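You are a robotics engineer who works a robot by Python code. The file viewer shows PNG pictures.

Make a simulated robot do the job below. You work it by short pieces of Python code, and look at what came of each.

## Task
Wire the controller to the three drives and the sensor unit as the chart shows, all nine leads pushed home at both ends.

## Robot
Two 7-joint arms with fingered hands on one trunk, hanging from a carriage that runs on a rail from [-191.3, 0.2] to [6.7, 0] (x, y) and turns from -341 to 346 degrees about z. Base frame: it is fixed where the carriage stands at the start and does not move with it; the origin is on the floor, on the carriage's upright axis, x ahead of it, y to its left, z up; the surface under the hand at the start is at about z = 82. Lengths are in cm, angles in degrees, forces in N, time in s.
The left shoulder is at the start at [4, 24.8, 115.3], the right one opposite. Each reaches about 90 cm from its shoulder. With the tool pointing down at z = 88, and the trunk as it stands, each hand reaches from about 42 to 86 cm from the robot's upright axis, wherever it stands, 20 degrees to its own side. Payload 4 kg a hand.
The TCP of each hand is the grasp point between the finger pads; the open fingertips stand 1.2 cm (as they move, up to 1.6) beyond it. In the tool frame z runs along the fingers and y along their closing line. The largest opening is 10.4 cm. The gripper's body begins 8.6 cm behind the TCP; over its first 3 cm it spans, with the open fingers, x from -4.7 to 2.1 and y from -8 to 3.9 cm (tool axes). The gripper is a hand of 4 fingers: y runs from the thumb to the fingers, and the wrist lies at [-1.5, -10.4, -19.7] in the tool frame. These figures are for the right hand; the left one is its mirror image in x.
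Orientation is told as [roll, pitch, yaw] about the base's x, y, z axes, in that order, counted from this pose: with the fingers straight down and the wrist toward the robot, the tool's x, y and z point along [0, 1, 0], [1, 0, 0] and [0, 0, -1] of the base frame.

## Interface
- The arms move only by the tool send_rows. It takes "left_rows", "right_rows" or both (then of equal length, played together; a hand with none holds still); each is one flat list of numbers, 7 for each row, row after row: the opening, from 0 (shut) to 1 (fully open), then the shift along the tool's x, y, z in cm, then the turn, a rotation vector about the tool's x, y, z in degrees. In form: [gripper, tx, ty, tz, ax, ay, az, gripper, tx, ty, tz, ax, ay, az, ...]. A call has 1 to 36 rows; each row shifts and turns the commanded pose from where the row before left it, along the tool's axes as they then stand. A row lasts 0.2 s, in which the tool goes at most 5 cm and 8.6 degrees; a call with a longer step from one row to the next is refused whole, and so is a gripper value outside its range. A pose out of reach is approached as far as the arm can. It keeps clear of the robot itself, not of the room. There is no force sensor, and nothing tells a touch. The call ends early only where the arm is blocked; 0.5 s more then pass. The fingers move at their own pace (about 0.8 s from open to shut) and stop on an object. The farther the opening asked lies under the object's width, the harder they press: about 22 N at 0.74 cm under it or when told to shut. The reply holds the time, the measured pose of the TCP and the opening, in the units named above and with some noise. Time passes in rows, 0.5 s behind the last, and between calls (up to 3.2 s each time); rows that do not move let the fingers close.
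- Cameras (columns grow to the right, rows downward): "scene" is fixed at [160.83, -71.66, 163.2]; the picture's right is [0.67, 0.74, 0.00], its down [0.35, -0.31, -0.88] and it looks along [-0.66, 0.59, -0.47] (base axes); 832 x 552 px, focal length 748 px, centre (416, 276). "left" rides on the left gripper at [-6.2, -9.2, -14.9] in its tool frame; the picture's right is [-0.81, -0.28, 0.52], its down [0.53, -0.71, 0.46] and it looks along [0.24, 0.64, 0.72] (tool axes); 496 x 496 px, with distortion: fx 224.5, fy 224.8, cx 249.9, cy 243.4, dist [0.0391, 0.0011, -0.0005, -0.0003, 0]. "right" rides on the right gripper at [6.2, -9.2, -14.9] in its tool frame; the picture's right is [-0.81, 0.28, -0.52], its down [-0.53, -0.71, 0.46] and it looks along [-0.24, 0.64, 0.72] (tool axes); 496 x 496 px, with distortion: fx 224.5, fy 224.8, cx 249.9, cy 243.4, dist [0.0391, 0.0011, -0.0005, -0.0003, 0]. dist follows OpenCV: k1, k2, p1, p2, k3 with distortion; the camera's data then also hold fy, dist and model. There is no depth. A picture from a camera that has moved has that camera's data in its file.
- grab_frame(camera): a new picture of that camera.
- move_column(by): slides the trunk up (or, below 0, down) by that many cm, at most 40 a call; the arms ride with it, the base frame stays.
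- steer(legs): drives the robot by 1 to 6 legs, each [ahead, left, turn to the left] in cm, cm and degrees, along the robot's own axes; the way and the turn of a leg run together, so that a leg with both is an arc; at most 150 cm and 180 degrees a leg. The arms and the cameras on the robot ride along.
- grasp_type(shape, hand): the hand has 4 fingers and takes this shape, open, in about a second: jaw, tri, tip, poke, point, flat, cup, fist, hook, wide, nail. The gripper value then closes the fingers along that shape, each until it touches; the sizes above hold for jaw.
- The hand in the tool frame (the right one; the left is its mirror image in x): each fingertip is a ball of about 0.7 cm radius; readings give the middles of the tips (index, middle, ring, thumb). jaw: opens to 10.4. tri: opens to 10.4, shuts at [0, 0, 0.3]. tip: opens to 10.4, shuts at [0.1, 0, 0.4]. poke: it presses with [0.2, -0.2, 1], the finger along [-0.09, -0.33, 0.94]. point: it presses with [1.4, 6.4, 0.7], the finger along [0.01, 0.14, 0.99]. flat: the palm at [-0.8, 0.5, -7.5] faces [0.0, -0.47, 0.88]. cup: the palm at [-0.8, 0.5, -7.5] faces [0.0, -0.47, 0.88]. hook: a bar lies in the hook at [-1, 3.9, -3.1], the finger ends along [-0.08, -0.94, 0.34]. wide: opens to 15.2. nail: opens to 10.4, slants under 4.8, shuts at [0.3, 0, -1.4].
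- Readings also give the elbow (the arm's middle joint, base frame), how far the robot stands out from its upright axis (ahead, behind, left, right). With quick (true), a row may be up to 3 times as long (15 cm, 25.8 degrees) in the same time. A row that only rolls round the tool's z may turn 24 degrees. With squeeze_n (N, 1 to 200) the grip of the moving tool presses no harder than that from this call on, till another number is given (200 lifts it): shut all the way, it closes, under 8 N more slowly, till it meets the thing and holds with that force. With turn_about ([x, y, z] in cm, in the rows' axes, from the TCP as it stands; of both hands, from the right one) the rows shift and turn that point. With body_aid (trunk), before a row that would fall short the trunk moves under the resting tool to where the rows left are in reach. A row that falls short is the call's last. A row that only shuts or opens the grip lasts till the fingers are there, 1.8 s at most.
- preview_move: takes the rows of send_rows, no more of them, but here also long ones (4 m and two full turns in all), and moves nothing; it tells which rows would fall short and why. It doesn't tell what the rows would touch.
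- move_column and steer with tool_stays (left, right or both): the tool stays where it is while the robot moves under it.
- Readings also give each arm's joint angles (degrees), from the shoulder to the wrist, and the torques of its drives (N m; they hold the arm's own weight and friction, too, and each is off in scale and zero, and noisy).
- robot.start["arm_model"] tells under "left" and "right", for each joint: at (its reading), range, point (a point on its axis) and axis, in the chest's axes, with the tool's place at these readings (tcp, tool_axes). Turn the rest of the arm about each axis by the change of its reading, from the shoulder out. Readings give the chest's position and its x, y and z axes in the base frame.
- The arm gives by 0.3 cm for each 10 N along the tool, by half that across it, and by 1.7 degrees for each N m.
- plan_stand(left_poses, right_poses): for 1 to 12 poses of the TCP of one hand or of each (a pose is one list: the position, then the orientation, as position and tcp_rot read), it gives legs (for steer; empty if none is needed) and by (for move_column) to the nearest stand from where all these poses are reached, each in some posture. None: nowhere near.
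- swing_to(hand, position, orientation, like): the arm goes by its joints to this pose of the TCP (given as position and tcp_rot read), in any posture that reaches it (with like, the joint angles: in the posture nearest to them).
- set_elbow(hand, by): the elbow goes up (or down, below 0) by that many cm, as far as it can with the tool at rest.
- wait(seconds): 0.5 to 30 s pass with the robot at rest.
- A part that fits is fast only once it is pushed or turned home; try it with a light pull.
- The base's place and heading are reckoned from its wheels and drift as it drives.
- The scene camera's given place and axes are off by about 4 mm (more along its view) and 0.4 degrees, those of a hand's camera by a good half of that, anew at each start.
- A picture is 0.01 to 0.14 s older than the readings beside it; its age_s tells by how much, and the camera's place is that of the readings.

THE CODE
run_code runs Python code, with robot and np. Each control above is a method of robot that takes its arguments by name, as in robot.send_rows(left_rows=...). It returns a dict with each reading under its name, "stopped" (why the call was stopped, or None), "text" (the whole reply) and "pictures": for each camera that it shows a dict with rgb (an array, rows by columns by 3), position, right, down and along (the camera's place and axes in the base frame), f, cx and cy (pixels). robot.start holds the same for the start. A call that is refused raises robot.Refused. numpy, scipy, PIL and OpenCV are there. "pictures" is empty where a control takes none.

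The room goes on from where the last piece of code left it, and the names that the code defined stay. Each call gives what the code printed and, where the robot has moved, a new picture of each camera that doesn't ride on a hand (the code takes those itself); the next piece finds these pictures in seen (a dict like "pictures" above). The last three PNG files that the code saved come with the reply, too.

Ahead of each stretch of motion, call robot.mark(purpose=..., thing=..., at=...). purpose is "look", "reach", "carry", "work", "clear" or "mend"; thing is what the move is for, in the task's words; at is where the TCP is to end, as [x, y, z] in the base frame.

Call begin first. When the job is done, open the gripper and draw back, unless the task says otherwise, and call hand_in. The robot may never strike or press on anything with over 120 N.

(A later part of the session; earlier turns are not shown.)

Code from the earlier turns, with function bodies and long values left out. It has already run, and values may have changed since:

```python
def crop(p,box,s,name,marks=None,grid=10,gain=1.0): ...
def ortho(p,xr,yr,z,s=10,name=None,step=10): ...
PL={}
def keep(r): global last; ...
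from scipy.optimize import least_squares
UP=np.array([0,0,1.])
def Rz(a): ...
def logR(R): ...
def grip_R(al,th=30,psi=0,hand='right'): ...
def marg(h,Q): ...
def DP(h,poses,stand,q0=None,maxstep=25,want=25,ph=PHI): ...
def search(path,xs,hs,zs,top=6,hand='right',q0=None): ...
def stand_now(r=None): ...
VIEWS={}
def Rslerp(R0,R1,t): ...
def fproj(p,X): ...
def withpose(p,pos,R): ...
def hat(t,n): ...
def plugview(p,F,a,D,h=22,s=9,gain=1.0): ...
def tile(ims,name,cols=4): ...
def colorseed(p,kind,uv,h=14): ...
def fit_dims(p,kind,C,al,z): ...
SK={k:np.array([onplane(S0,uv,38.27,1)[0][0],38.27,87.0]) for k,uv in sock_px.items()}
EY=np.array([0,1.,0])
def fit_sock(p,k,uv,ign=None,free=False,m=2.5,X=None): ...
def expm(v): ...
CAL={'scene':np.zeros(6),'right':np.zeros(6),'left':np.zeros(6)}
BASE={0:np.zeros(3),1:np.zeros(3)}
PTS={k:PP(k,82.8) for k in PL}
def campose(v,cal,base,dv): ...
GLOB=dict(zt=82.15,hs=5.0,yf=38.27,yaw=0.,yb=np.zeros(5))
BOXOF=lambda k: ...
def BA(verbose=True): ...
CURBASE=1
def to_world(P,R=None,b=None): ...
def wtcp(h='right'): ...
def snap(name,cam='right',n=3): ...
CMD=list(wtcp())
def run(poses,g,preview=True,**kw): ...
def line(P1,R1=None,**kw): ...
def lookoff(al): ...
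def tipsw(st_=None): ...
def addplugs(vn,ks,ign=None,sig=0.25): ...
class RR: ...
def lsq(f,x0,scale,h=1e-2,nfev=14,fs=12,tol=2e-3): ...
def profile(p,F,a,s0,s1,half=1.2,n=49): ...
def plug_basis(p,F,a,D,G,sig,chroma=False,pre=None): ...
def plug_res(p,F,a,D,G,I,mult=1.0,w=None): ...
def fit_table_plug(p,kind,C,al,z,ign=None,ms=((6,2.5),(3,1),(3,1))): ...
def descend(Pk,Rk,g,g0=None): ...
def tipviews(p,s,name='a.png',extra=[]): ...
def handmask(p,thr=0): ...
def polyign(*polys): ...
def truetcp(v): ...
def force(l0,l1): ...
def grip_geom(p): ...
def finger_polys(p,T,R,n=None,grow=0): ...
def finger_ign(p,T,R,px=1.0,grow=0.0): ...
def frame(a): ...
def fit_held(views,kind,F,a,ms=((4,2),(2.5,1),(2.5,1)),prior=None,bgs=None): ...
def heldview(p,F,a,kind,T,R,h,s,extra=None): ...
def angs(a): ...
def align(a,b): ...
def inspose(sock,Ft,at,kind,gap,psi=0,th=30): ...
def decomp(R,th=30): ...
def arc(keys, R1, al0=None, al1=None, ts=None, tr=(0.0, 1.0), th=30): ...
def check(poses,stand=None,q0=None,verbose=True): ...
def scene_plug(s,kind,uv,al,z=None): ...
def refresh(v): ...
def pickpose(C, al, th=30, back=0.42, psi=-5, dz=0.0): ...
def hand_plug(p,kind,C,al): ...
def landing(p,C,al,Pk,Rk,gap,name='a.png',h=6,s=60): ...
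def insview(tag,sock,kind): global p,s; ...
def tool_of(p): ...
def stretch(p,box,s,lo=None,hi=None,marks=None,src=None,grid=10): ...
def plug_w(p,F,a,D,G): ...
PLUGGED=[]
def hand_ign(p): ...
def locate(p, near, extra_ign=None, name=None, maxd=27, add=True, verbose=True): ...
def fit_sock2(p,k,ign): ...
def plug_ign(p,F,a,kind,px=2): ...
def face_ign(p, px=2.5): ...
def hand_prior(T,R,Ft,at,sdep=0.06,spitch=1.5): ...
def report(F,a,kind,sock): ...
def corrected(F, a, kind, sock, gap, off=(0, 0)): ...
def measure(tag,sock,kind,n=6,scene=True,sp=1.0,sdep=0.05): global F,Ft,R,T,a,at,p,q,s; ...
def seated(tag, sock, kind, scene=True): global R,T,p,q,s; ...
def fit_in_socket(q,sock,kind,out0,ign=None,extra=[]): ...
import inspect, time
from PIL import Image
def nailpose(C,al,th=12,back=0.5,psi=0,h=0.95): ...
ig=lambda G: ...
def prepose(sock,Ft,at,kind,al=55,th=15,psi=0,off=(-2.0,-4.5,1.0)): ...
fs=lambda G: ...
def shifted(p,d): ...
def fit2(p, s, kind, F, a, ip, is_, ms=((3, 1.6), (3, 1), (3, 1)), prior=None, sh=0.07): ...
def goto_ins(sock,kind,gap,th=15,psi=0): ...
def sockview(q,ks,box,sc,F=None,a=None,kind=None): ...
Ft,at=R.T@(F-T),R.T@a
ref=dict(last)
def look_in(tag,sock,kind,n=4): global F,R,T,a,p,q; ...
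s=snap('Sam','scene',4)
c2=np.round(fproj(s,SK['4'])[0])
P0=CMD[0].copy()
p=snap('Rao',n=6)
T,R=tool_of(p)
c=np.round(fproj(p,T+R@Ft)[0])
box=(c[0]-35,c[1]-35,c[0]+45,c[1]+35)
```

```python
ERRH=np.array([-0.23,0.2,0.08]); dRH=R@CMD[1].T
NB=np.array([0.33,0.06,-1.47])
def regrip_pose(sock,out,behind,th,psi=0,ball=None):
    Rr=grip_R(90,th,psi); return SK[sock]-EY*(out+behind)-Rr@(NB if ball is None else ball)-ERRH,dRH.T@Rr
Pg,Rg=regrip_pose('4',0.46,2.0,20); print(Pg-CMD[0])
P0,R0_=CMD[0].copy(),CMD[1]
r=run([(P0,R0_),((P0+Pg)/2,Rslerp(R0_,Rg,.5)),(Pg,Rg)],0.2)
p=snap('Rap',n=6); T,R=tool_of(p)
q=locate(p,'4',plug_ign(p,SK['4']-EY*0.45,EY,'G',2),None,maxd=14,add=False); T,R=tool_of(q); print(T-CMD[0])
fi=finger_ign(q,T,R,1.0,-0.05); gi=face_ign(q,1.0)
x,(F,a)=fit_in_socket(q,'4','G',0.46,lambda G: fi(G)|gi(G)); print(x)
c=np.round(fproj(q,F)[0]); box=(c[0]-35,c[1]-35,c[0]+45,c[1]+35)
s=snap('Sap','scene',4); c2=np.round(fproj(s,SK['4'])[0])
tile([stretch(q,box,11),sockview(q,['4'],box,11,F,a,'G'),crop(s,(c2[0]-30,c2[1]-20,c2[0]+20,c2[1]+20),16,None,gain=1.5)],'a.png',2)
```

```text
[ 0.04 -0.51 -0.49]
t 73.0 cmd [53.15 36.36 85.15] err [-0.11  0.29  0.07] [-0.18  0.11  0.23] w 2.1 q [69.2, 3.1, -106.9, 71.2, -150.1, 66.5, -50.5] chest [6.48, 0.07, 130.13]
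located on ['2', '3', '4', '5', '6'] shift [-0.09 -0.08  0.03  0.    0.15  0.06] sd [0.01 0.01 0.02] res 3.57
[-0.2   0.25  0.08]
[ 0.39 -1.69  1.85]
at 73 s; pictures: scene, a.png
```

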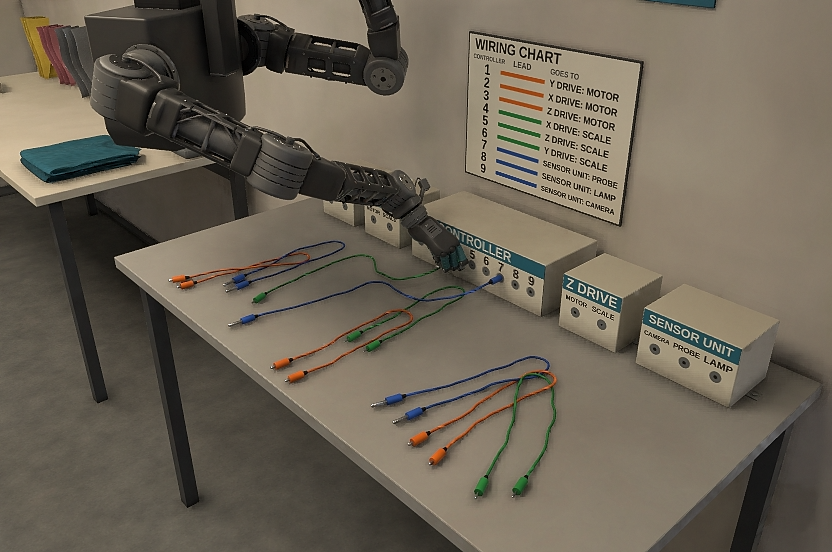

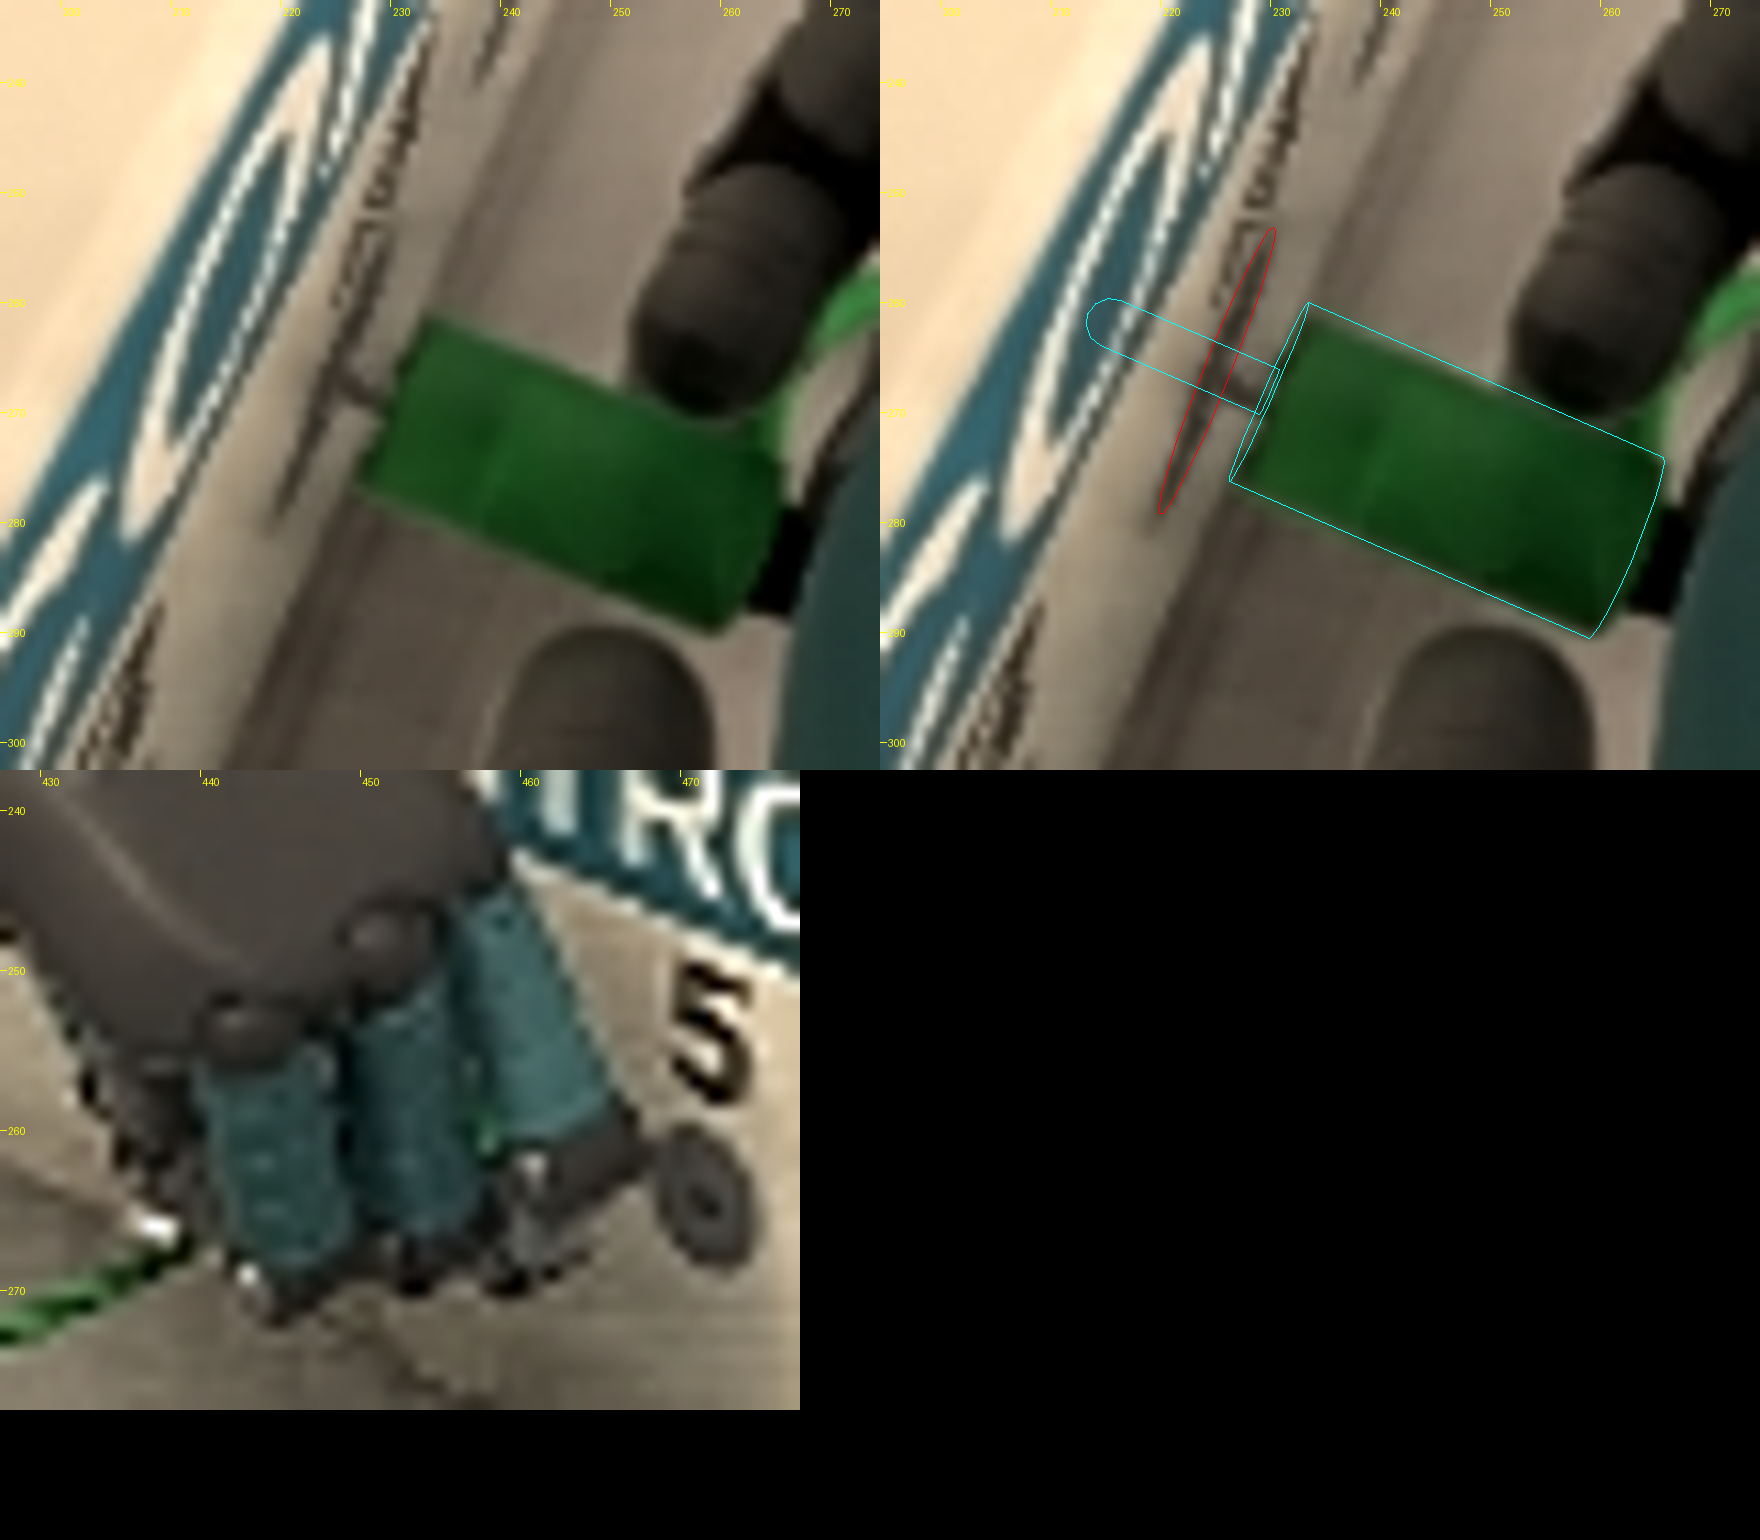

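```python
ref=dict(last)
r=keep(robot.send_rows(right_rows=[0,0,0,0,0,0,0])); print('F',force(ref,last)[0],last['right_fingertips'],last['right_gripper_width'])
P0=CMD[0].copy()
r=run([(P0+EY*d+np.array([-0.2,0,0.15])*d,CMD[1]) for d in (0.4,0.8,1.25)],0)
print('F',force(ref,last)[0],last['right_fingertips'])
def gapview(tag,sock,kind,out0,n=6,loc=True):
    global p,q,T,R,F,a
    p=snap('R'+tag,n=n); T,R=tool_of(p); q=p
    if loc and SK[sock][1]-p['position'][1]>0.9: q=locate(p,sock,plug_ign(p,SK[sock]-EY*out0,EY,kind,2),None,maxd=14,add=False); T,R=tool_of(q)
    fi=finger_ign(q,T,R,1.0,-0.05)
    x,(F,a)=fit_in_socket(q,sock,kind,out0,fi); print('camera before the face %.2f'%(SK[sock][1]-q['position'][1]),'T-CMD',T-CMD[0],'out, yaw, pitch',x)
    c=np.round(fproj(q,F)[0]); box=(c[0]-30,c[1]-30,c[0]+45,c[1]+35)
    tile([stretch(q,box,11),sockview(q,[sock],box,11,F,a,kind)],'a.png',2); return x[0]
gapview('aq','4','G',0.2)
```

```text
F [ 0.36  0.16 -2.7 ] [[0.4, 0.86, -1.42], [-0.8, -0.37, -5.36], [-2.5, -0.76, -6.12], [0.4, -1.19, -1.62]] 0.69
t 75.6 cmd [52.9  37.61 85.34] err [ 0.31 -0.49 -0.13] [-0.28  0.01 -0.07] w 0.72 q [69.0, 1.6, -106.7, 68.9, -149.7, 66.3, -51.0] chest [6.39, -0.09, 130.07]
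F [ 1.11 -9.08 -1.82] [[0.4, 0.86, -1.42], [-0.85, -0.3, -5.86], [-2.45, -0.41, -6.59], [-0.01, -1.13, -1.54]]
camera before the face 0.75 T-CMD [ 0.14 -0.31 -0.12] out, yaw, pitch [-0.06  1.17 -0.31]
at 76 s; pictures: scene, a.png
```

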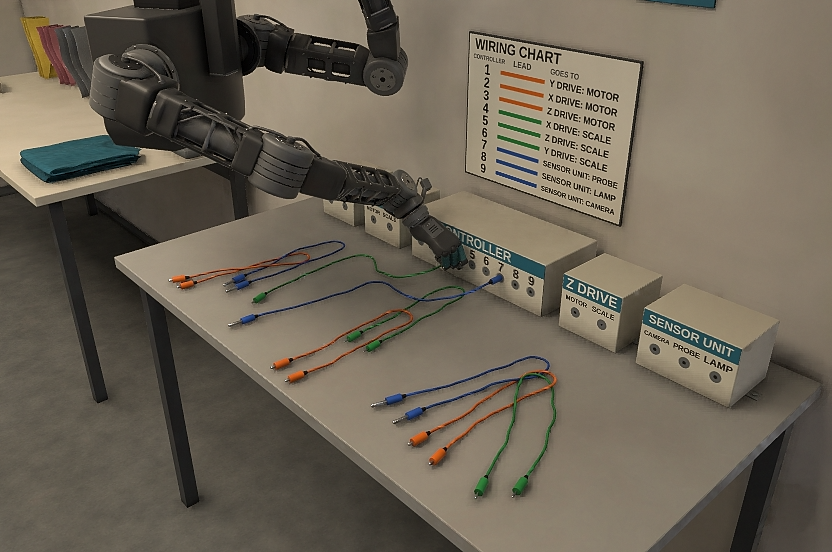

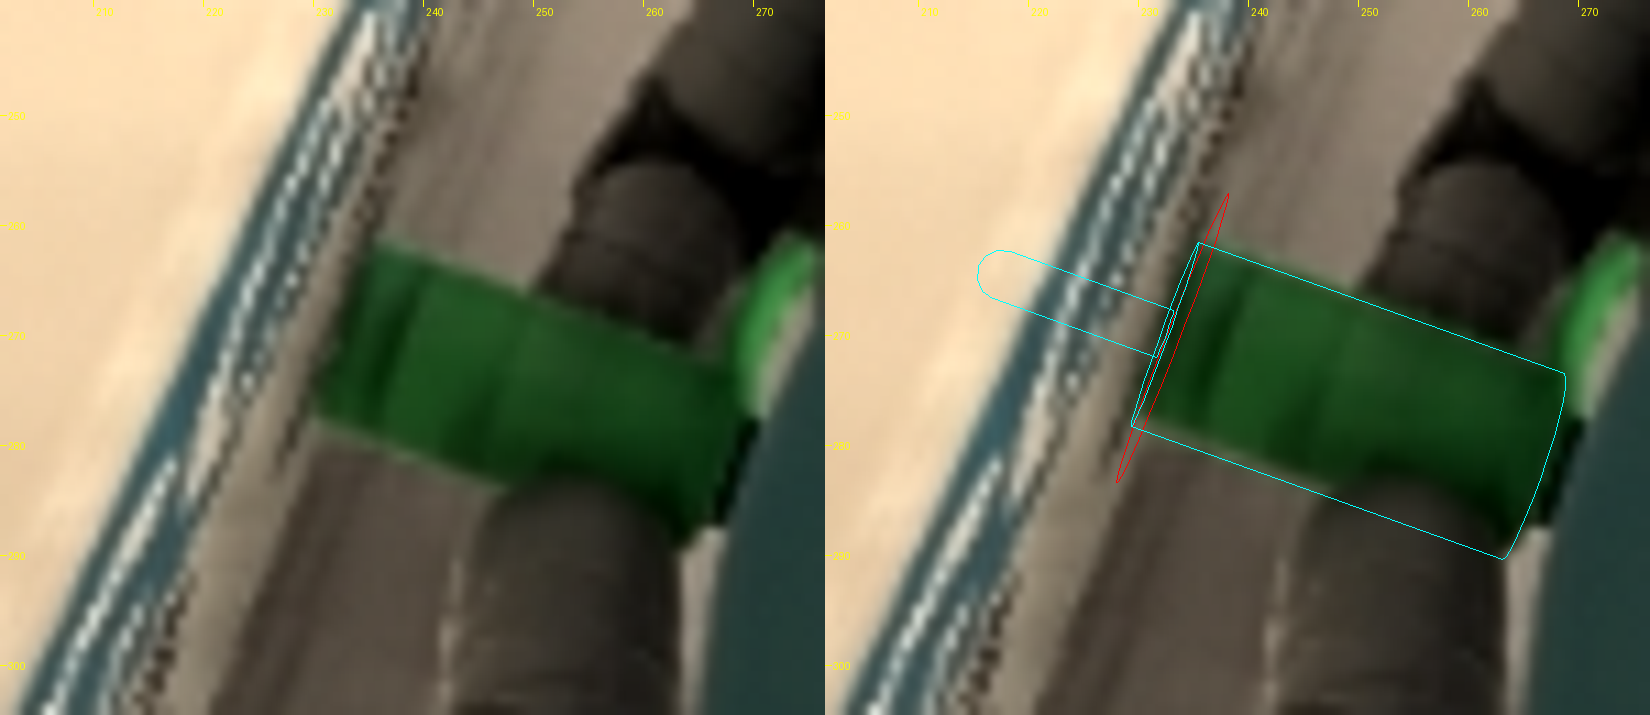

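```python
P0=CMD[0].copy()
r=run([(P0+np.array([0,0.45,0]),CMD[1])],0); print('F',force(ref,last)[0],last['right_fingertips'])
r=run([(P0+np.array([0.1,-0.3,-0.08]),CMD[1]),(P0+np.array([0.22,-0.95,-0.15]),CMD[1])],0); print('F',force(ref,last)[0],last['right_fingertips'])
gapview('ar','4','G',0.05)
```

```text
t 76.2 cmd [52.9  38.06 85.34] err [ 0.15 -0.88 -0.27] [-0.48  0.21 -0.07] w 0.72 q [69.0, 0.9, -106.6, 67.9, -149.4, 66.1, -51.3] chest [6.32, -0.28, 130.21]
F [  1.31 -13.57  -2.8 ] [[0.4, 0.86, -1.42], [-0.85, -0.3, -5.86], [-2.45, -0.41, -6.59], [0.06, -1.23, -1.69]]
t 76.9 cmd [53.12 36.66 85.19] err [-0.13  0.38  0.08] [0.02 0.31 0.23] w 0.62 q [69.1, 2.6, -106.9, 70.3, -150.0, 66.1, -50.5] chest [6.48, 0.01, 130.15]
F [ 0.79  3.21 -4.15] [[0.4, 0.86, -1.42], [-0.85, -0.3, -5.86], [-2.45, -0.41, -6.59], [0.25, -1.18, -1.59]]
located on ['2', '3', '5', '6'] shift [ 0.04  0.02 -0.02 -0.   -0.14 -0.04] sd [0.01 0.01 0.02] res 2.67
camera before the face 1.13 T-CMD [-0.16  0.41  0.04] out, yaw, pitch [ 0.01 -1.23  0.93]
at 77 s; pictures: scene, a.png
```

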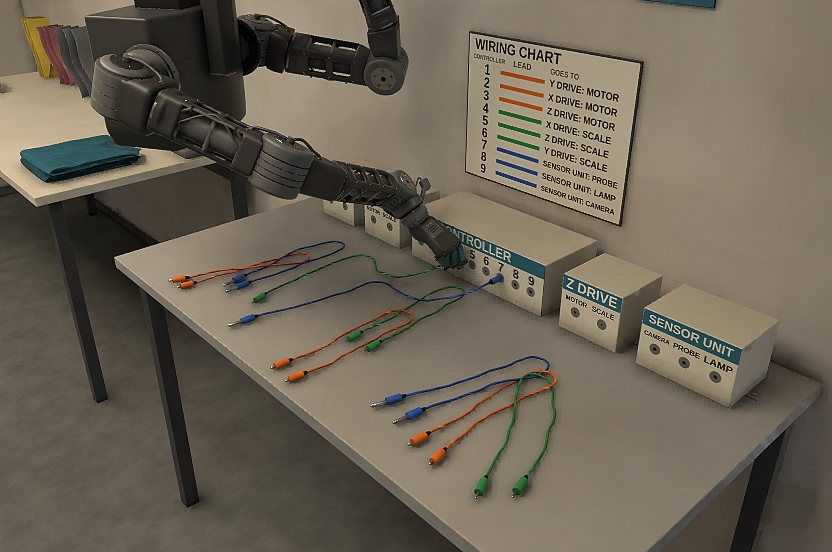

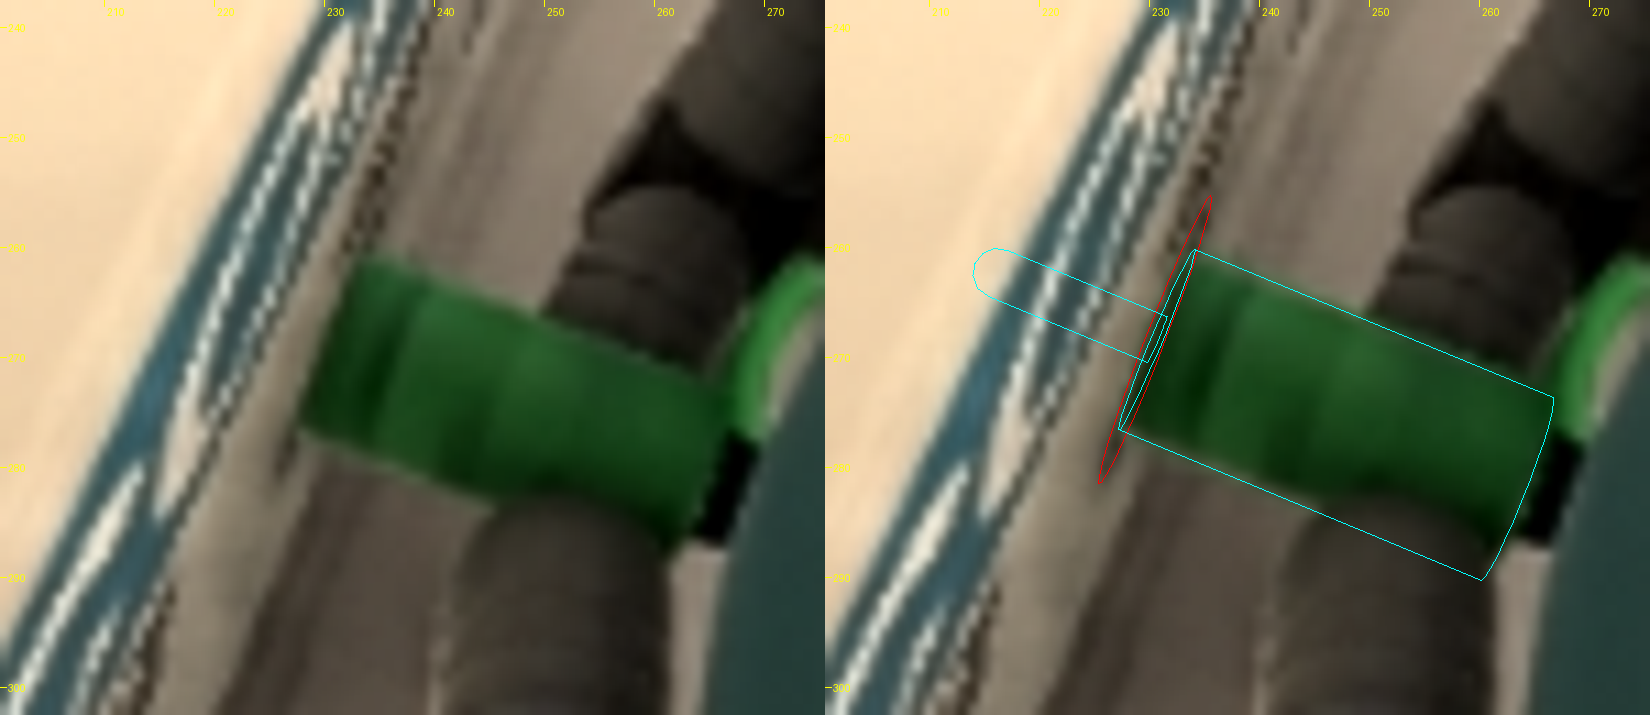

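```python
PLUGGED.append('4'); PTS['G1a']=np.array([31.1,-0.55,82.39])
def npath(pk,al,sx,th=20,psi=0,n=18,ball=NB):
    out=[]
    for t in np.linspace(0,1,n):
        R_=grip_R(al+(90-al)*t,th,psi*t); P=np.array([pk[0]+(sx-pk[0])*t,pk[1]+(36.5-pk[1])*t,82.8+4*t+7*np.sin(np.pi*t)])
        out.append((P-R_@ball,R_))
    return out
t0=time.time()
print('G1a->Xs'); r1=search(npath((31.1,-0.5),-72,10.2),[-50,-40,-30,-20],[0,15,30,45],[130],top=6)
print('O1a->Xm'); r2=search(npath((10.6,-10.1),-110,3.8),[-55,-45,-35],[0,15,30,45],[130],top=6)
print('O1b->Xm'); r2=search(npath((14.4,-10.2),-98,3.8),[-55,-45,-35],[0,15,30,45],[130],top=6)
print('O1a->2'); r3=search(npath((10.6,-10.1),-110,44.4),[-35,-25,-15,-5],[0,15,30,45],[130],top=6)
print('O1b->2'); r3=search(npath((14.4,-10.2),-98,44.4),[-35,-25,-15,-5],[0,15,30,45],[130],top=6)
print(time.time()-t0)
s=snap('Sas','scene',6)
ortho(s,(0,75),(-16,40),GLOB['zt']+0.25,20,'a.png',5)
```

```text
G1a->Xs
  362 (-30, 45, 130) 18 [  75.   42. -122.   57.  -65.   90.   43.] [  90.   23. -124.   93. -101.   97.   20.] [  82.   12. -124.   91. -142.   73.  -24.] [ 9.62  0.47 15.55]
  378 (-20, 45, 130) 19 [  77.   49. -122.   82.  -69.   82.   60.] [  93.   12. -128.  100.  -91.   94.   35.] [  81.    1. -124.   94. -139.   82.  -16.] [ 9.62  0.47 13.79]
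  706 (-20, 30, 130) 12 [  74.   26. -117.   65.  -70.   91.   54.] [  89.   -3. -124.   87.  -95.   98.   24.] [  74.  -11. -119.   82. -144.   79.  -29.] [ 9.62  0.47 11.54]
  2426 (-20, 15, 130) 0 [  71.   -1. -122.   36.  -68.   97.   40.] [  81.  -17. -117.   73. -105.  103.   11.] [  67.  -23. -116.   71. -149.   75.  -42.] [9.62 0.47 8.89]
O1a->Xm
  470 (-45, 45, 130) 18 [  73.   66. -120.   75.  -53.   77.   64.] [  92.   27. -127.   91.  -90.   95.   29.] [  82.   19. -122.   85. -143.   65.  -33.] [11.84  0.47 16.52]
  473 (-45, 30, 130) 18 [  72.   42. -115.   58.  -55.   86.   63.] [  89.    6. -125.   74.  -90.   97.   19.] [  80.   -1. -122.   69. -138.   58.  -43.] [11.84  0.47 13.35]
  476 (-55, 45, 130) 18 [  65.   50. -112.   38.  -50.   92.   49.] [  89.   30. -124.   75.  -96.   95.   13.] [  80.   23. -120.   73. -141.   54.  -45.] [11.84  0.47 17.29]
  515 (-35, 45, 130) 17 [  73.   74. -121.   97.  -61.   67.   77.] [  93.   20. -128.  101.  -84.   94.   44.] [  82.   11. -124.   92. -142.   75.  -23.] [11.84  0.47 15.08]
  594 (-35, 30, 130) 18 [  73.   52. -116.   85.  -61.   75.   77.] [  91.    2. -126.   87.  -84.   95.   34.] [  78.   -5. -121.   78. -142.   70.  -34.] [11.84  0.47 12.49]
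  1788 (-35, 15, 130) 4 [  72.   30. -112.   69.  -62.   84.   73.] [  83.  -13. -119.   71.  -94.  103.   22.] [  70.  -19. -116.   64. -146.   65.  -49.] [11.84  0.47  9.81]
O1b->Xm
  430 (-45, 45, 130) 18 [  72.   60. -117.   66.  -58.   84.   54.] [  92.   28. -128.   92.  -95.   94.   24.] [  82.   19. -122.   85. -143.   65.  -33.] [11.84  0.47 16.65]
  439 (-45, 30, 130) 18 [  72.   33. -119.   44.  -57.   92.   49.] [  89.    7. -126.   75.  -94.   95.   13.] [  80.   -1. -122.   69. -138.   58.  -43.] [11.84  0.47 13.47]
  473 (-35, 45, 130) 18 [  72.   69. -118.   91.  -65.   75.   69.] [  93.   22. -129.  102.  -89.   94.   39.] [  82.   11. -124.   92. -142.   75.  -23.] [11.84  0.47 15.23]
  514 (-35, 30, 130) 18 [  72.   47. -114.   77.  -65.   83.   67.] [  92.    3. -127.   88.  -88.   95.   29.] [  78.   -5. -121.   78. -142.   70.  -34.] [11.84  0.47 12.63]
  1574 (-35, 15, 130) 4 [  73.   22. -116.   58.  -64.   90.   60.] [  84.  -12. -120.   73.  -98.  101.   17.] [  70.  -19. -116.   64. -146.   65.  -49.] [11.84  0.47  9.79]
O1a->2
  757 (-15, 45, 130) 17 [  56.   75. -117.  126.  -87.   49.  107.] [  90.   23. -124.   99.  -88.   97.   42.] [  83.   21. -125.   72. -138.   51.  -43.] [ 9.72  0.47 16.89]
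  791 (-25, 45, 130) 17 [  67.   77. -120.  114.  -72.   58.   90.] [  88.   30. -122.   89.  -94.   98.   27.] [  78.   20. -121.   51. -128.   40.  -62.] [ 9.73  0.47 17.29]
  818 (-15, 30, 130) 19 [  66.   58. -120.  118.  -81.   58.  104.] [  91.    2. -127.   85.  -84.   95.   31.] [  78.   -2. -124.   49. -128.   44.  -58.] [ 9.72  0.47 13.52]
  833 (-5, 45, 130) 11 [  47.   67. -118.  133. -108.   43.  130.] [  89.   14. -124.  105.  -82.   95.   56.] [  85.   17. -127.   85. -140.   62.  -30.] [ 9.72  0.46 12.1 ]
  917 (-5, 30, 130) 16 [  59.   54. -122.  127.  -97.   51.  122.] [  89.   -3. -123.   93.  -82.   97.   45.] [  80.   -1. -123.   68. -137.   57.  -43.] [ 9.72  0.46 12.83]
  2257 (-5, 15, 130) 4 [  64.   40. -121.  120.  -89.   59.  115.] [  85.  -17. -121.   81.  -87.  102.   35.] [  68.  -19. -112.   46. -142.   53.  -64.] [ 9.72  0.46 10.01]
O1b->2
  671 (-15, 45, 130) 17 [  59.   73. -116.  121.  -85.   59.   97.] [  90.   25. -125.  100.  -92.   97.   37.] [  83.   21. -125.   72. -138.   51.  -43.] [ 9.95  0.47 17.09]
  704 (-25, 45, 130) 18 [  68.   73. -117.  108.  -73.   67.   82.] [  89.   31. -123.   90.  -99.   97.   21.] [  78.   20. -121.   51. -128.   40.  -62.] [ 9.96  0.47 17.37]
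  717 (-15, 30, 130) 18 [  73.   53. -125.  113.  -77.   63.   94.] [  89.    5. -124.   86.  -92.   97.   26.] [  78.   -2. -124.   49. -128.   44.  -58.] [ 9.96  0.47 13.62]
  727 (-5, 45, 130) 14 [  60.   64. -127.  130.  -98.   49.  117.] [  90.   15. -125.  106.  -86.   96.   51.] [  85.   17. -127.   85. -140.   62.  -30.] [ 9.95  0.46 13.73]
  766 (-5, 30, 130) 17 [  67.   49. -126.  123.  -89.   57.  111.] [  90.   -2. -124.   94.  -86.   97.   40.] [  80.   -1. -123.   68. -137.   57.  -43.] [ 9.95  0.47 13.07]
  2004 (-5, 15, 130) 4 [  69.   35. -123.  115.  -83.   65.  104.] [  86.  -16. -121.   82.  -91.  101.   30.] [  68.  -19. -112.   46. -142.   53.  -64.] [ 9.95  0.47 10.15]
1.6672139167785645
at 77 s; pictures: a.png
```

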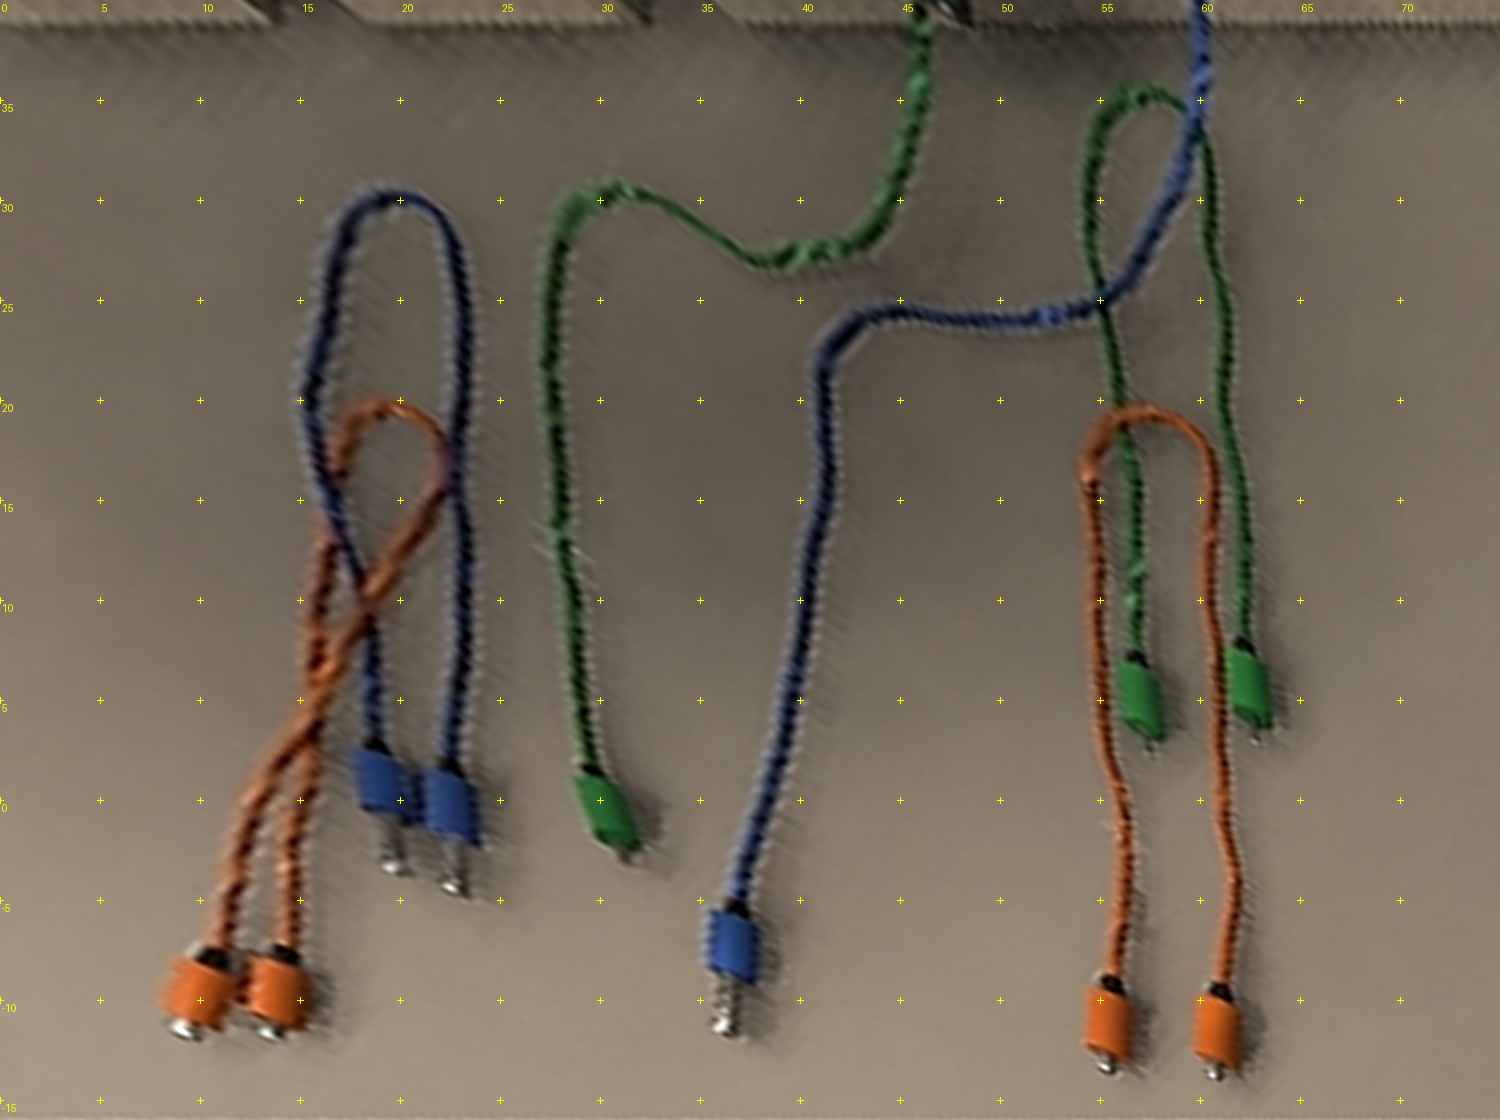

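```python
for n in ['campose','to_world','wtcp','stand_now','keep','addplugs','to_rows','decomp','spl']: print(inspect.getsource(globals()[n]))
NEW=(-29,45.0,130.2)
for nm,pa in (('G1a->Xs',npath((31.1,-0.5),-72,10.2)),('O1a->2',npath((10.6,-10.1),-110,44.4)),('O1b->Xm',npath((14.4,-10.2),-98,3.8))):
    r=DP('right',pa,NEW); print(nm,r[0],marg('right',r[1]).min(),np.round(r[1][0]),np.round(r[1][-1]))
def via_stand(P,R,new,cur=None):
    # the pose to take now so that it lands at P,R once the robot stands at new
    cur=cur or stand_now(); M=Rz(cur[1]-new[1])
    return M@(P-[new[0],0,new[2]])+[cur[0],0,cur[2]],M@R
Pk,Rk=nailpose(PTS['G1a'],-72,20,0.55,0,0.85)
Pl=Pk+lookoff(-72)+UP*2.5
Pv,Rv=via_stand(Pl,Rk,NEW); print(Pl,Pv,decomp(Rv,20)[0])
P0,R0_=CMD[0].copy(),CMD[1]
po=arc([P0+[0,-1.5,1.8],P0+[1.5,-7,5.5],(P0+Pv)/2+[2,0,6],Pv],Rv,al0=90,al1=-87,th=20,tr=(0.06,1.0))
check(po); print(np.round([x[0] for x in po[:6]],1))
```

```text
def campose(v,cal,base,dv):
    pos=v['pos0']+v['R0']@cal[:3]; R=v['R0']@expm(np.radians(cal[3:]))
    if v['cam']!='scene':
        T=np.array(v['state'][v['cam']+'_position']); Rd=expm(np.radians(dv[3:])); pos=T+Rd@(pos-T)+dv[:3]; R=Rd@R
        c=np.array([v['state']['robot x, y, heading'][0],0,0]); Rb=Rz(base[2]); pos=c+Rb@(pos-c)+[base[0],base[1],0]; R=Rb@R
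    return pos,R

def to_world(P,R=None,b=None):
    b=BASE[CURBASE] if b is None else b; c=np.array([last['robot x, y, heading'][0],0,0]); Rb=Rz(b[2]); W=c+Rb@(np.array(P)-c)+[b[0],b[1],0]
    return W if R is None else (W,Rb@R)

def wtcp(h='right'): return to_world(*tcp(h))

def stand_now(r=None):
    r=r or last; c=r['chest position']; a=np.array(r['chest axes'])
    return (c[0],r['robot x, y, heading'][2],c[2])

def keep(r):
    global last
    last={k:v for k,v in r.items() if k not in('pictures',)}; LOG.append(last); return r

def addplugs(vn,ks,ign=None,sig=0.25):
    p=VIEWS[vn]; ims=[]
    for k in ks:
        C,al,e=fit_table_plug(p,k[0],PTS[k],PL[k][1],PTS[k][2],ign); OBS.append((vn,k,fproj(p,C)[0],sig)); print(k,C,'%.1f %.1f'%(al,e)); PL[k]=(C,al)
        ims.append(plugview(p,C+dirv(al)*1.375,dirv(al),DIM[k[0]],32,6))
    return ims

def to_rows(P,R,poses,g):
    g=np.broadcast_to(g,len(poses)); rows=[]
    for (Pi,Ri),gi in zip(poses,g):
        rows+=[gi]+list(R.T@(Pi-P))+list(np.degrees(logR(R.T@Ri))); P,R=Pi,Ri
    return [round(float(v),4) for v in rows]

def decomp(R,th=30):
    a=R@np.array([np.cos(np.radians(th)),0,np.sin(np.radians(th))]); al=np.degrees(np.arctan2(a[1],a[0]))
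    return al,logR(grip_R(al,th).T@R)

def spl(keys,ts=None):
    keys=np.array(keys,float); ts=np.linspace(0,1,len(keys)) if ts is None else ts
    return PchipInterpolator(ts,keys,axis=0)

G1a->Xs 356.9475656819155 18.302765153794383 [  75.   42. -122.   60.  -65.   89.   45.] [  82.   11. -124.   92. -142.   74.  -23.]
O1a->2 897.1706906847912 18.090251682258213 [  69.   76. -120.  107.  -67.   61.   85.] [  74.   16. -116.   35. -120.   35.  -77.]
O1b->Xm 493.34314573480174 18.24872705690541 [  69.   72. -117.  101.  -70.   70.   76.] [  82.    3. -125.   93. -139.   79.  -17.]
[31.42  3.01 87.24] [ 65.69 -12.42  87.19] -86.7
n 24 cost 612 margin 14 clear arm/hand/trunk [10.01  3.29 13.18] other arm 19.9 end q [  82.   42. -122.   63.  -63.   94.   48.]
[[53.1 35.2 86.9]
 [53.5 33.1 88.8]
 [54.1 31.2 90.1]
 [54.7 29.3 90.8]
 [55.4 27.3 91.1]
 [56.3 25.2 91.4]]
at 77 s; pictures: none, as the robot has not moved
```

```python
robot.mark(purpose='clear',thing='green lead, plug in controller socket 4',at=[float(v) for v in po[3][0]])
r=run([(P0,R0_)]+po[:4],0.22)
robot.mark(purpose='reach',thing='green lead, plug for the X drive scale socket',at=[float(v) for v in Pk])
r=run(po[4:],0.22)
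def steer_to(x,hd):
    global CURBASE
    x0,_,h0=last['robot x, y, heading']; m=np.radians((h0+hd)/2); d=x-x0
    r=keep(robot.steer(legs=[[float(d*np.cos(m)),float(-d*np.sin(m)),float(hd-h0)]]))
    n=max(BASE)+1; BASE[n]=BASE[CURBASE].copy(); CURBASE=n; CMD[:]=wtcp()
    print(r['time'],r['stopped'],r['robot x, y, heading'],r['chest position'],'tcp',CMD[0]); return r
steer_to(-29,45)
p=snap('Rat',n=6); s=snap('Sat','scene',4)
Image.fromarray(np.clip(p['flt']*1.15,0,255).astype(np.uint8)).resize((1488,1488),Image.BICUBIC).save('c.png')
```

```text
t 79.0 cmd [54.73 29.29 90.75] err [0.14 0.01 0.05] [ 0.12 -0.02  0.21] w 2.4 q [72.2, 10.8, -102.5, 85.8, -146.1, 88.6, -35.0] chest [6.47, -0.04, 130.15]
t 83.4 cmd [ 65.69 -12.42  87.19] err [0.2  0.14 0.15] [-0.21  0.19  0.03] w 2.4 q [72.6, 44.2, -103.7, 62.3, -74.8, 100.5, 50.8] chest [6.37, 0.0, 130.41]
86.0 None [-28.82, 0.05, 45.0] [-29.12, -0.01, 130.37] tcp [31.52  2.87 87.22]
at 86 s; pictures: scene, c.png
```

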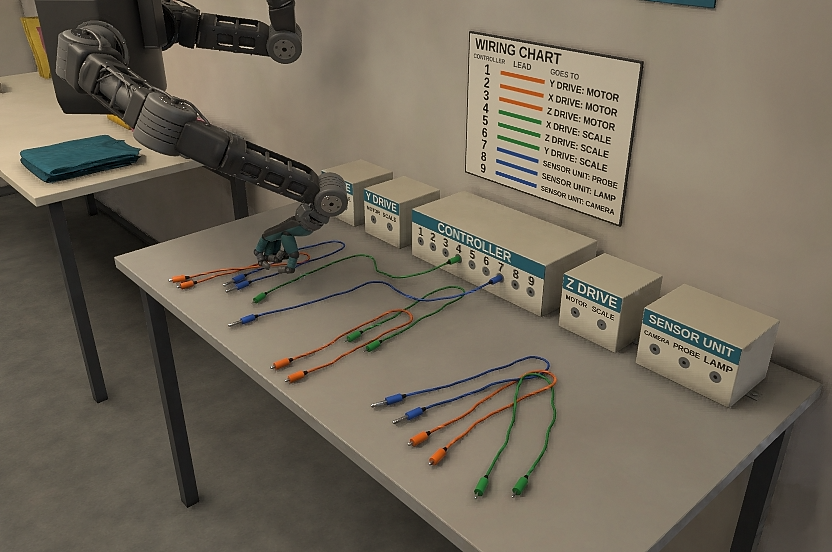

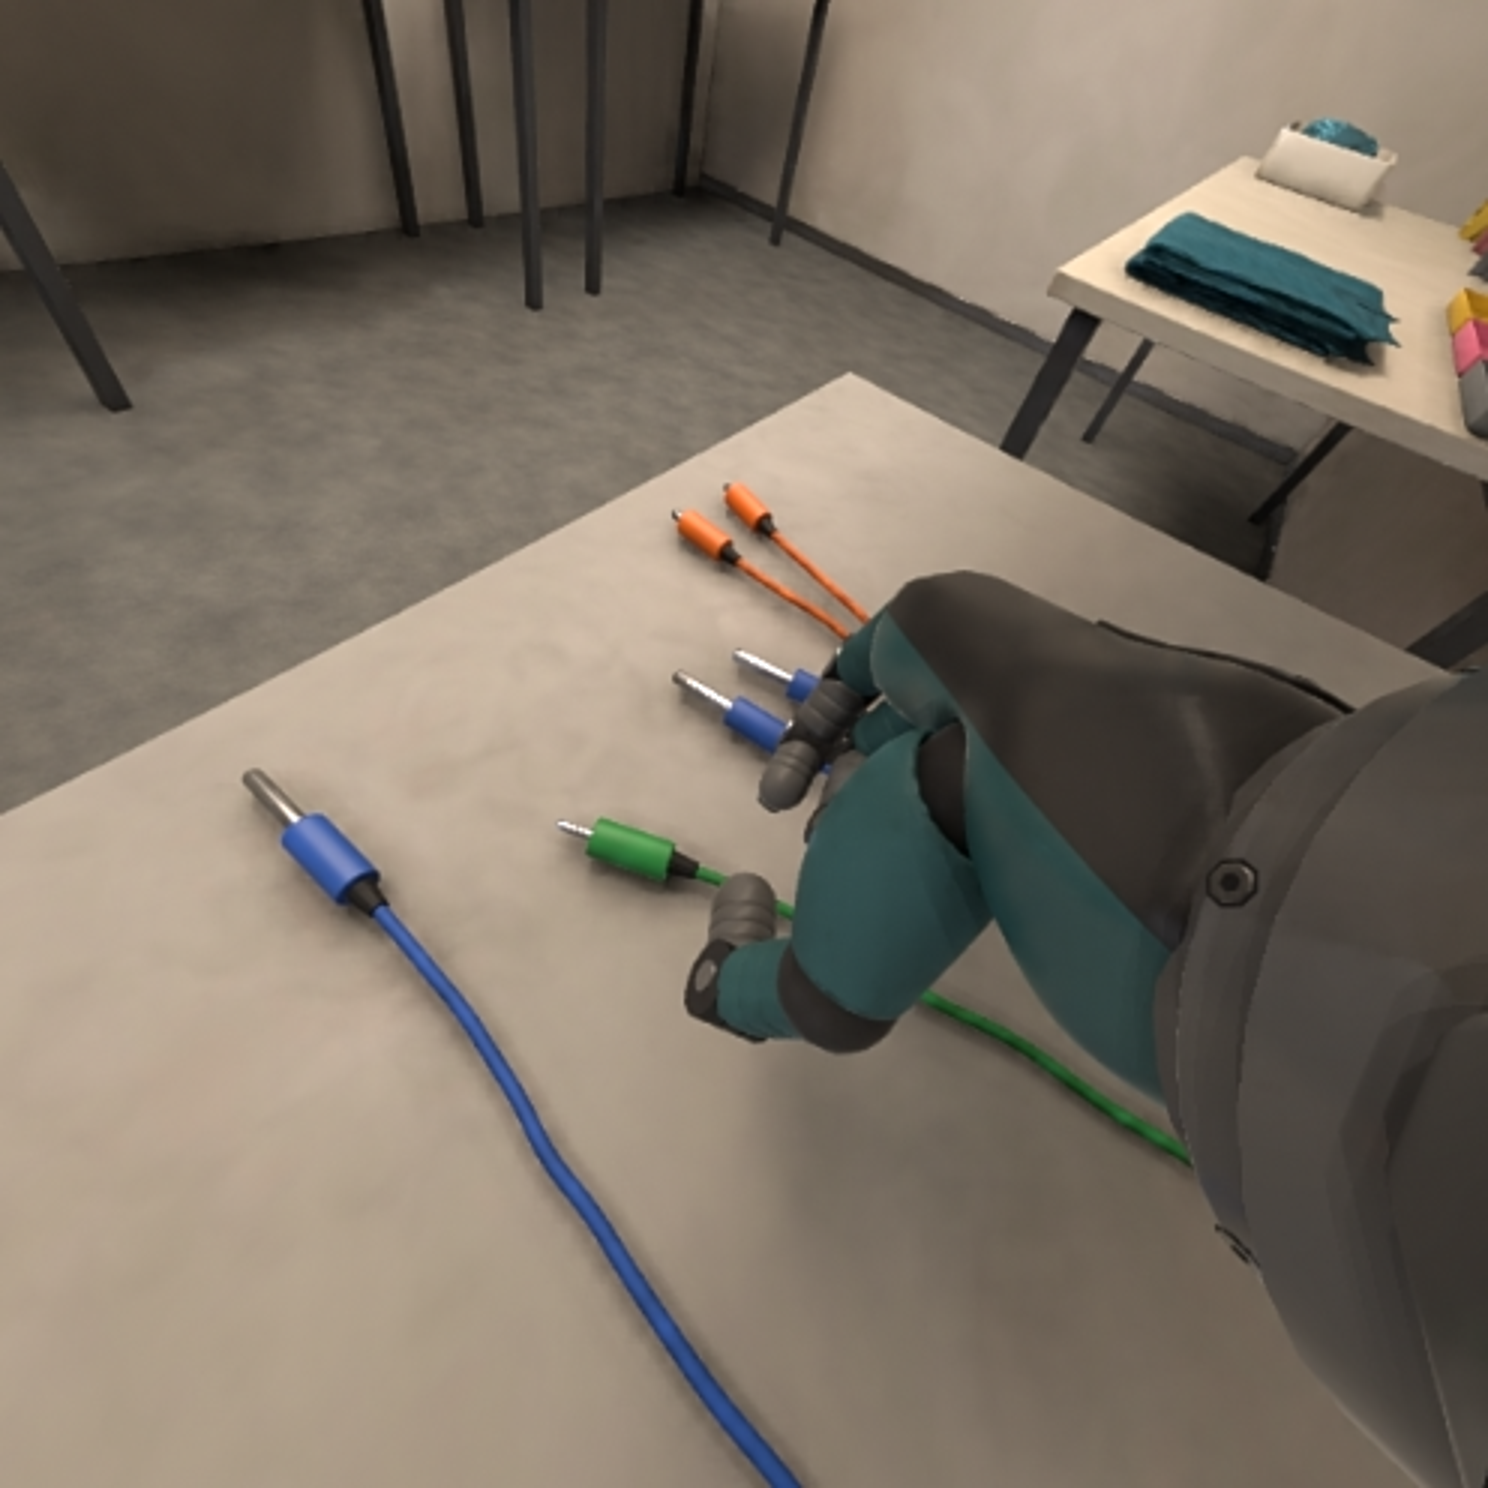

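```python
def rebase(p,ks):
    # base drift from plugs whose places are known
    A=[];B=[];hi=hand_ign(p)
    for k in ks:
        C,al,e=fit_table_plug(p,k[0],PTS[k],PL[k][1],PTS[k][2],hi); print(k,C-PTS[k],'al %.1f (%.1f) e %.1f'%(al,PL[k][1],e))
        if e<9: A.append(C[:2]);B.append(PTS[k][:2])
    A=np.array(A);B=np.array(B); c=np.array([last['robot x, y, heading'][0],0]); w=1/np.linalg.norm(A-p['position'][:2],axis=1).clip(12,None)*12/0.08
    r=least_squares(lambda d:np.r_[(((A-c)@Rz(d[2])[:2,:2].T+c+d[:2]-B)*w[:,None]).ravel(),d/[0.3,0.1,0.3]],np.zeros(3))
    BASE[CURBASE]=BASE[CURBASE]+r.x; print('base',BASE[CURBASE],'res',r.fun[:-3].round(1))
    cc=np.r_[c,0]; CMD[:]=[Rz(r.x[2])@(CMD[0]-cc)+cc+[r.x[0],r.x[1],0],Rz(r.x[2])@CMD[1]]
    p.update(withpose(p,*campose(p,CAL['right'],BASE[CURBASE],np.zeros(6)))); return p
PL['G1a']=(PTS['G1a'],-71.5)
Cs,als,e=fit_table_plug(VIEWS['Sas'],'G',PTS['G1a'],-71.5,82.39); print('scene',Cs,als,e); PTS['G1a']=Cs
p=rebase(p,['G1a','B2a','O1a','O1b'])
T,R=tool_of(p); print(T-CMD[0],np.degrees(logR(R@CMD[1].T)))
C,al,e=hand_plug(p,'G',PTS['G1a'],-71.5); print(C,al,e)
print(list(VIEWS))
```

```text
scene [31.18 -1.05 82.39] -70.09049339235045 4.7214633349229995
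G1a [0.07 0.13 0.  ] al -70.6 (-71.5) e 4.1
B2a [0.14 0.25 0.  ] al -94.5 (-89.5) e 5.3
O1a [0.18 0.21 0.  ] al -110.7 (-110.6) e 7.3
O1b [0.25 0.16 0.  ] al -96.6 (-94.2) e 7.0
base [-0.02 -0.1  -0.14] res [-0.4 -0.6  0.2  0.5  0.2  0.4  0.6  0.1]
[0.13 0.15 0.09] [-0.03  0.05  0.04]
[31.15 -1.09 82.39] -70.77558307879329 4.08509052021258
['R0', 'Ra', 'Rb', 'Rc', 'S0', 'L0', 'Rd', 'Sd', 'Re', 'Se', 'Rf', 'Sf', 'Rg', 'Sg', 'Rh', 'Sh', 'Ri', 'Si', 'Rj', 'Sj', 'Rk', 'Sk', 'Rl', 'Sl', 'Rm', 'Sm', 'Rn', 'Sn', 'Ro', 'So', 'Ro2', 'Rp', 'Sp', 'Rq', 'Sq', 'Rr', 'Sr', 'Rs', 'Ss', 'Rt', 'St', 'Ru', 'Su', 'Rv', 'Sv', 'Rw', 'Sw', 'Rx', 'Sx', 'Ry', 'Sy', 'Rz', 'Sz', 'Raa', 'Saa', 'Rab', 'Sab', 'Sac', 'Rad', 'Sad', 'Rae', 'Sae', 'Raf', 'Saf', 'Rag', 'Sag', 'Rah', 'Sah', 'Rai', 'Sai', 'Raj', 'Saj', 'Rak', 'Sak', 'Ral', 'Ram', 'Sam', 'Ran', 'Rao', 'Rap', 'Sap', 'Raq', 'Rar', 'Sas', 'Rat', 'Sat']
at 86 s; pictures: none, as the robot has not moved
```

```python
ERR=np.array([0.10,0.12,0.07])
print(grip_R(90,20,5)[:,1])   # sign of the roll: index side up if z>0
Pk,Rk=nailpose(C,al,20,back=0.55,psi=0,h=0.62); Pk=Pk-ERR
robot.mark(purpose='reach',thing='green lead, plug for the X drive scale socket',at=[float(v) for v in Pk])
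ref=dict(last)
po=descend(Pk,Rk,0.22); po=[(CMD[0]+(po[0][0]-CMD[0])*0.45,Rslerp(CMD[1],Rk,0.25))]+po
r=run(po,0.22)
print(force(ref,last)[0], last['right_fingertips'])
p0=snap('Rau',n=2)
r=keep(robot.send_rows(right_rows=[0,0,0,0,0,0,0],squeeze_n=9))
print(r['time'],r['right_gripper_width'],r['right_fingertips'],force(ref,last)[0],tipsw())
p=snap('Rav',n=4); s=snap('Sav','scene',4); c2=np.round(fproj(s,C)[0])
tile([crop(p0,(200,230,300,330),7,None,gain=1.3),crop(p,(200,230,300,330),7,None,gain=1.3),crop(s,(c2[0]-25,c2[1]-25,c2[0]+35,c2[1]+15),12,None,gain=1.5)],'a.png',3)
```

```text
[ 1.   -0.    0.09]
t 87.5 cmd [30.87 -0.97 80.84] err [0.13 0.02 0.48] [-0.22  0.03  0.04] w 2.43 q [66.6, 44.5, -105.1, 60.0, -77.4, 94.4, 46.2] chest [-29.09, -0.03, 130.39]
[0.13 0.43 7.85] [[0.27, 1.96, -1.41], [-0.89, -0.42, -4.83], [-2.57, -0.65, -5.6], [0.24, -1.95, -1.58]]
88.2 1.48 [[0.35, 1.24, -1.32], [-0.89, -0.42, -4.83], [-2.57, -0.65, -5.6], [0.28, -1.54, -1.53]] [0.41 0.89 9.39] [[29.81 -1.19 82.7 ]
 [32.39 -0.15 82.87]]
at 88 s; pictures: scene
```

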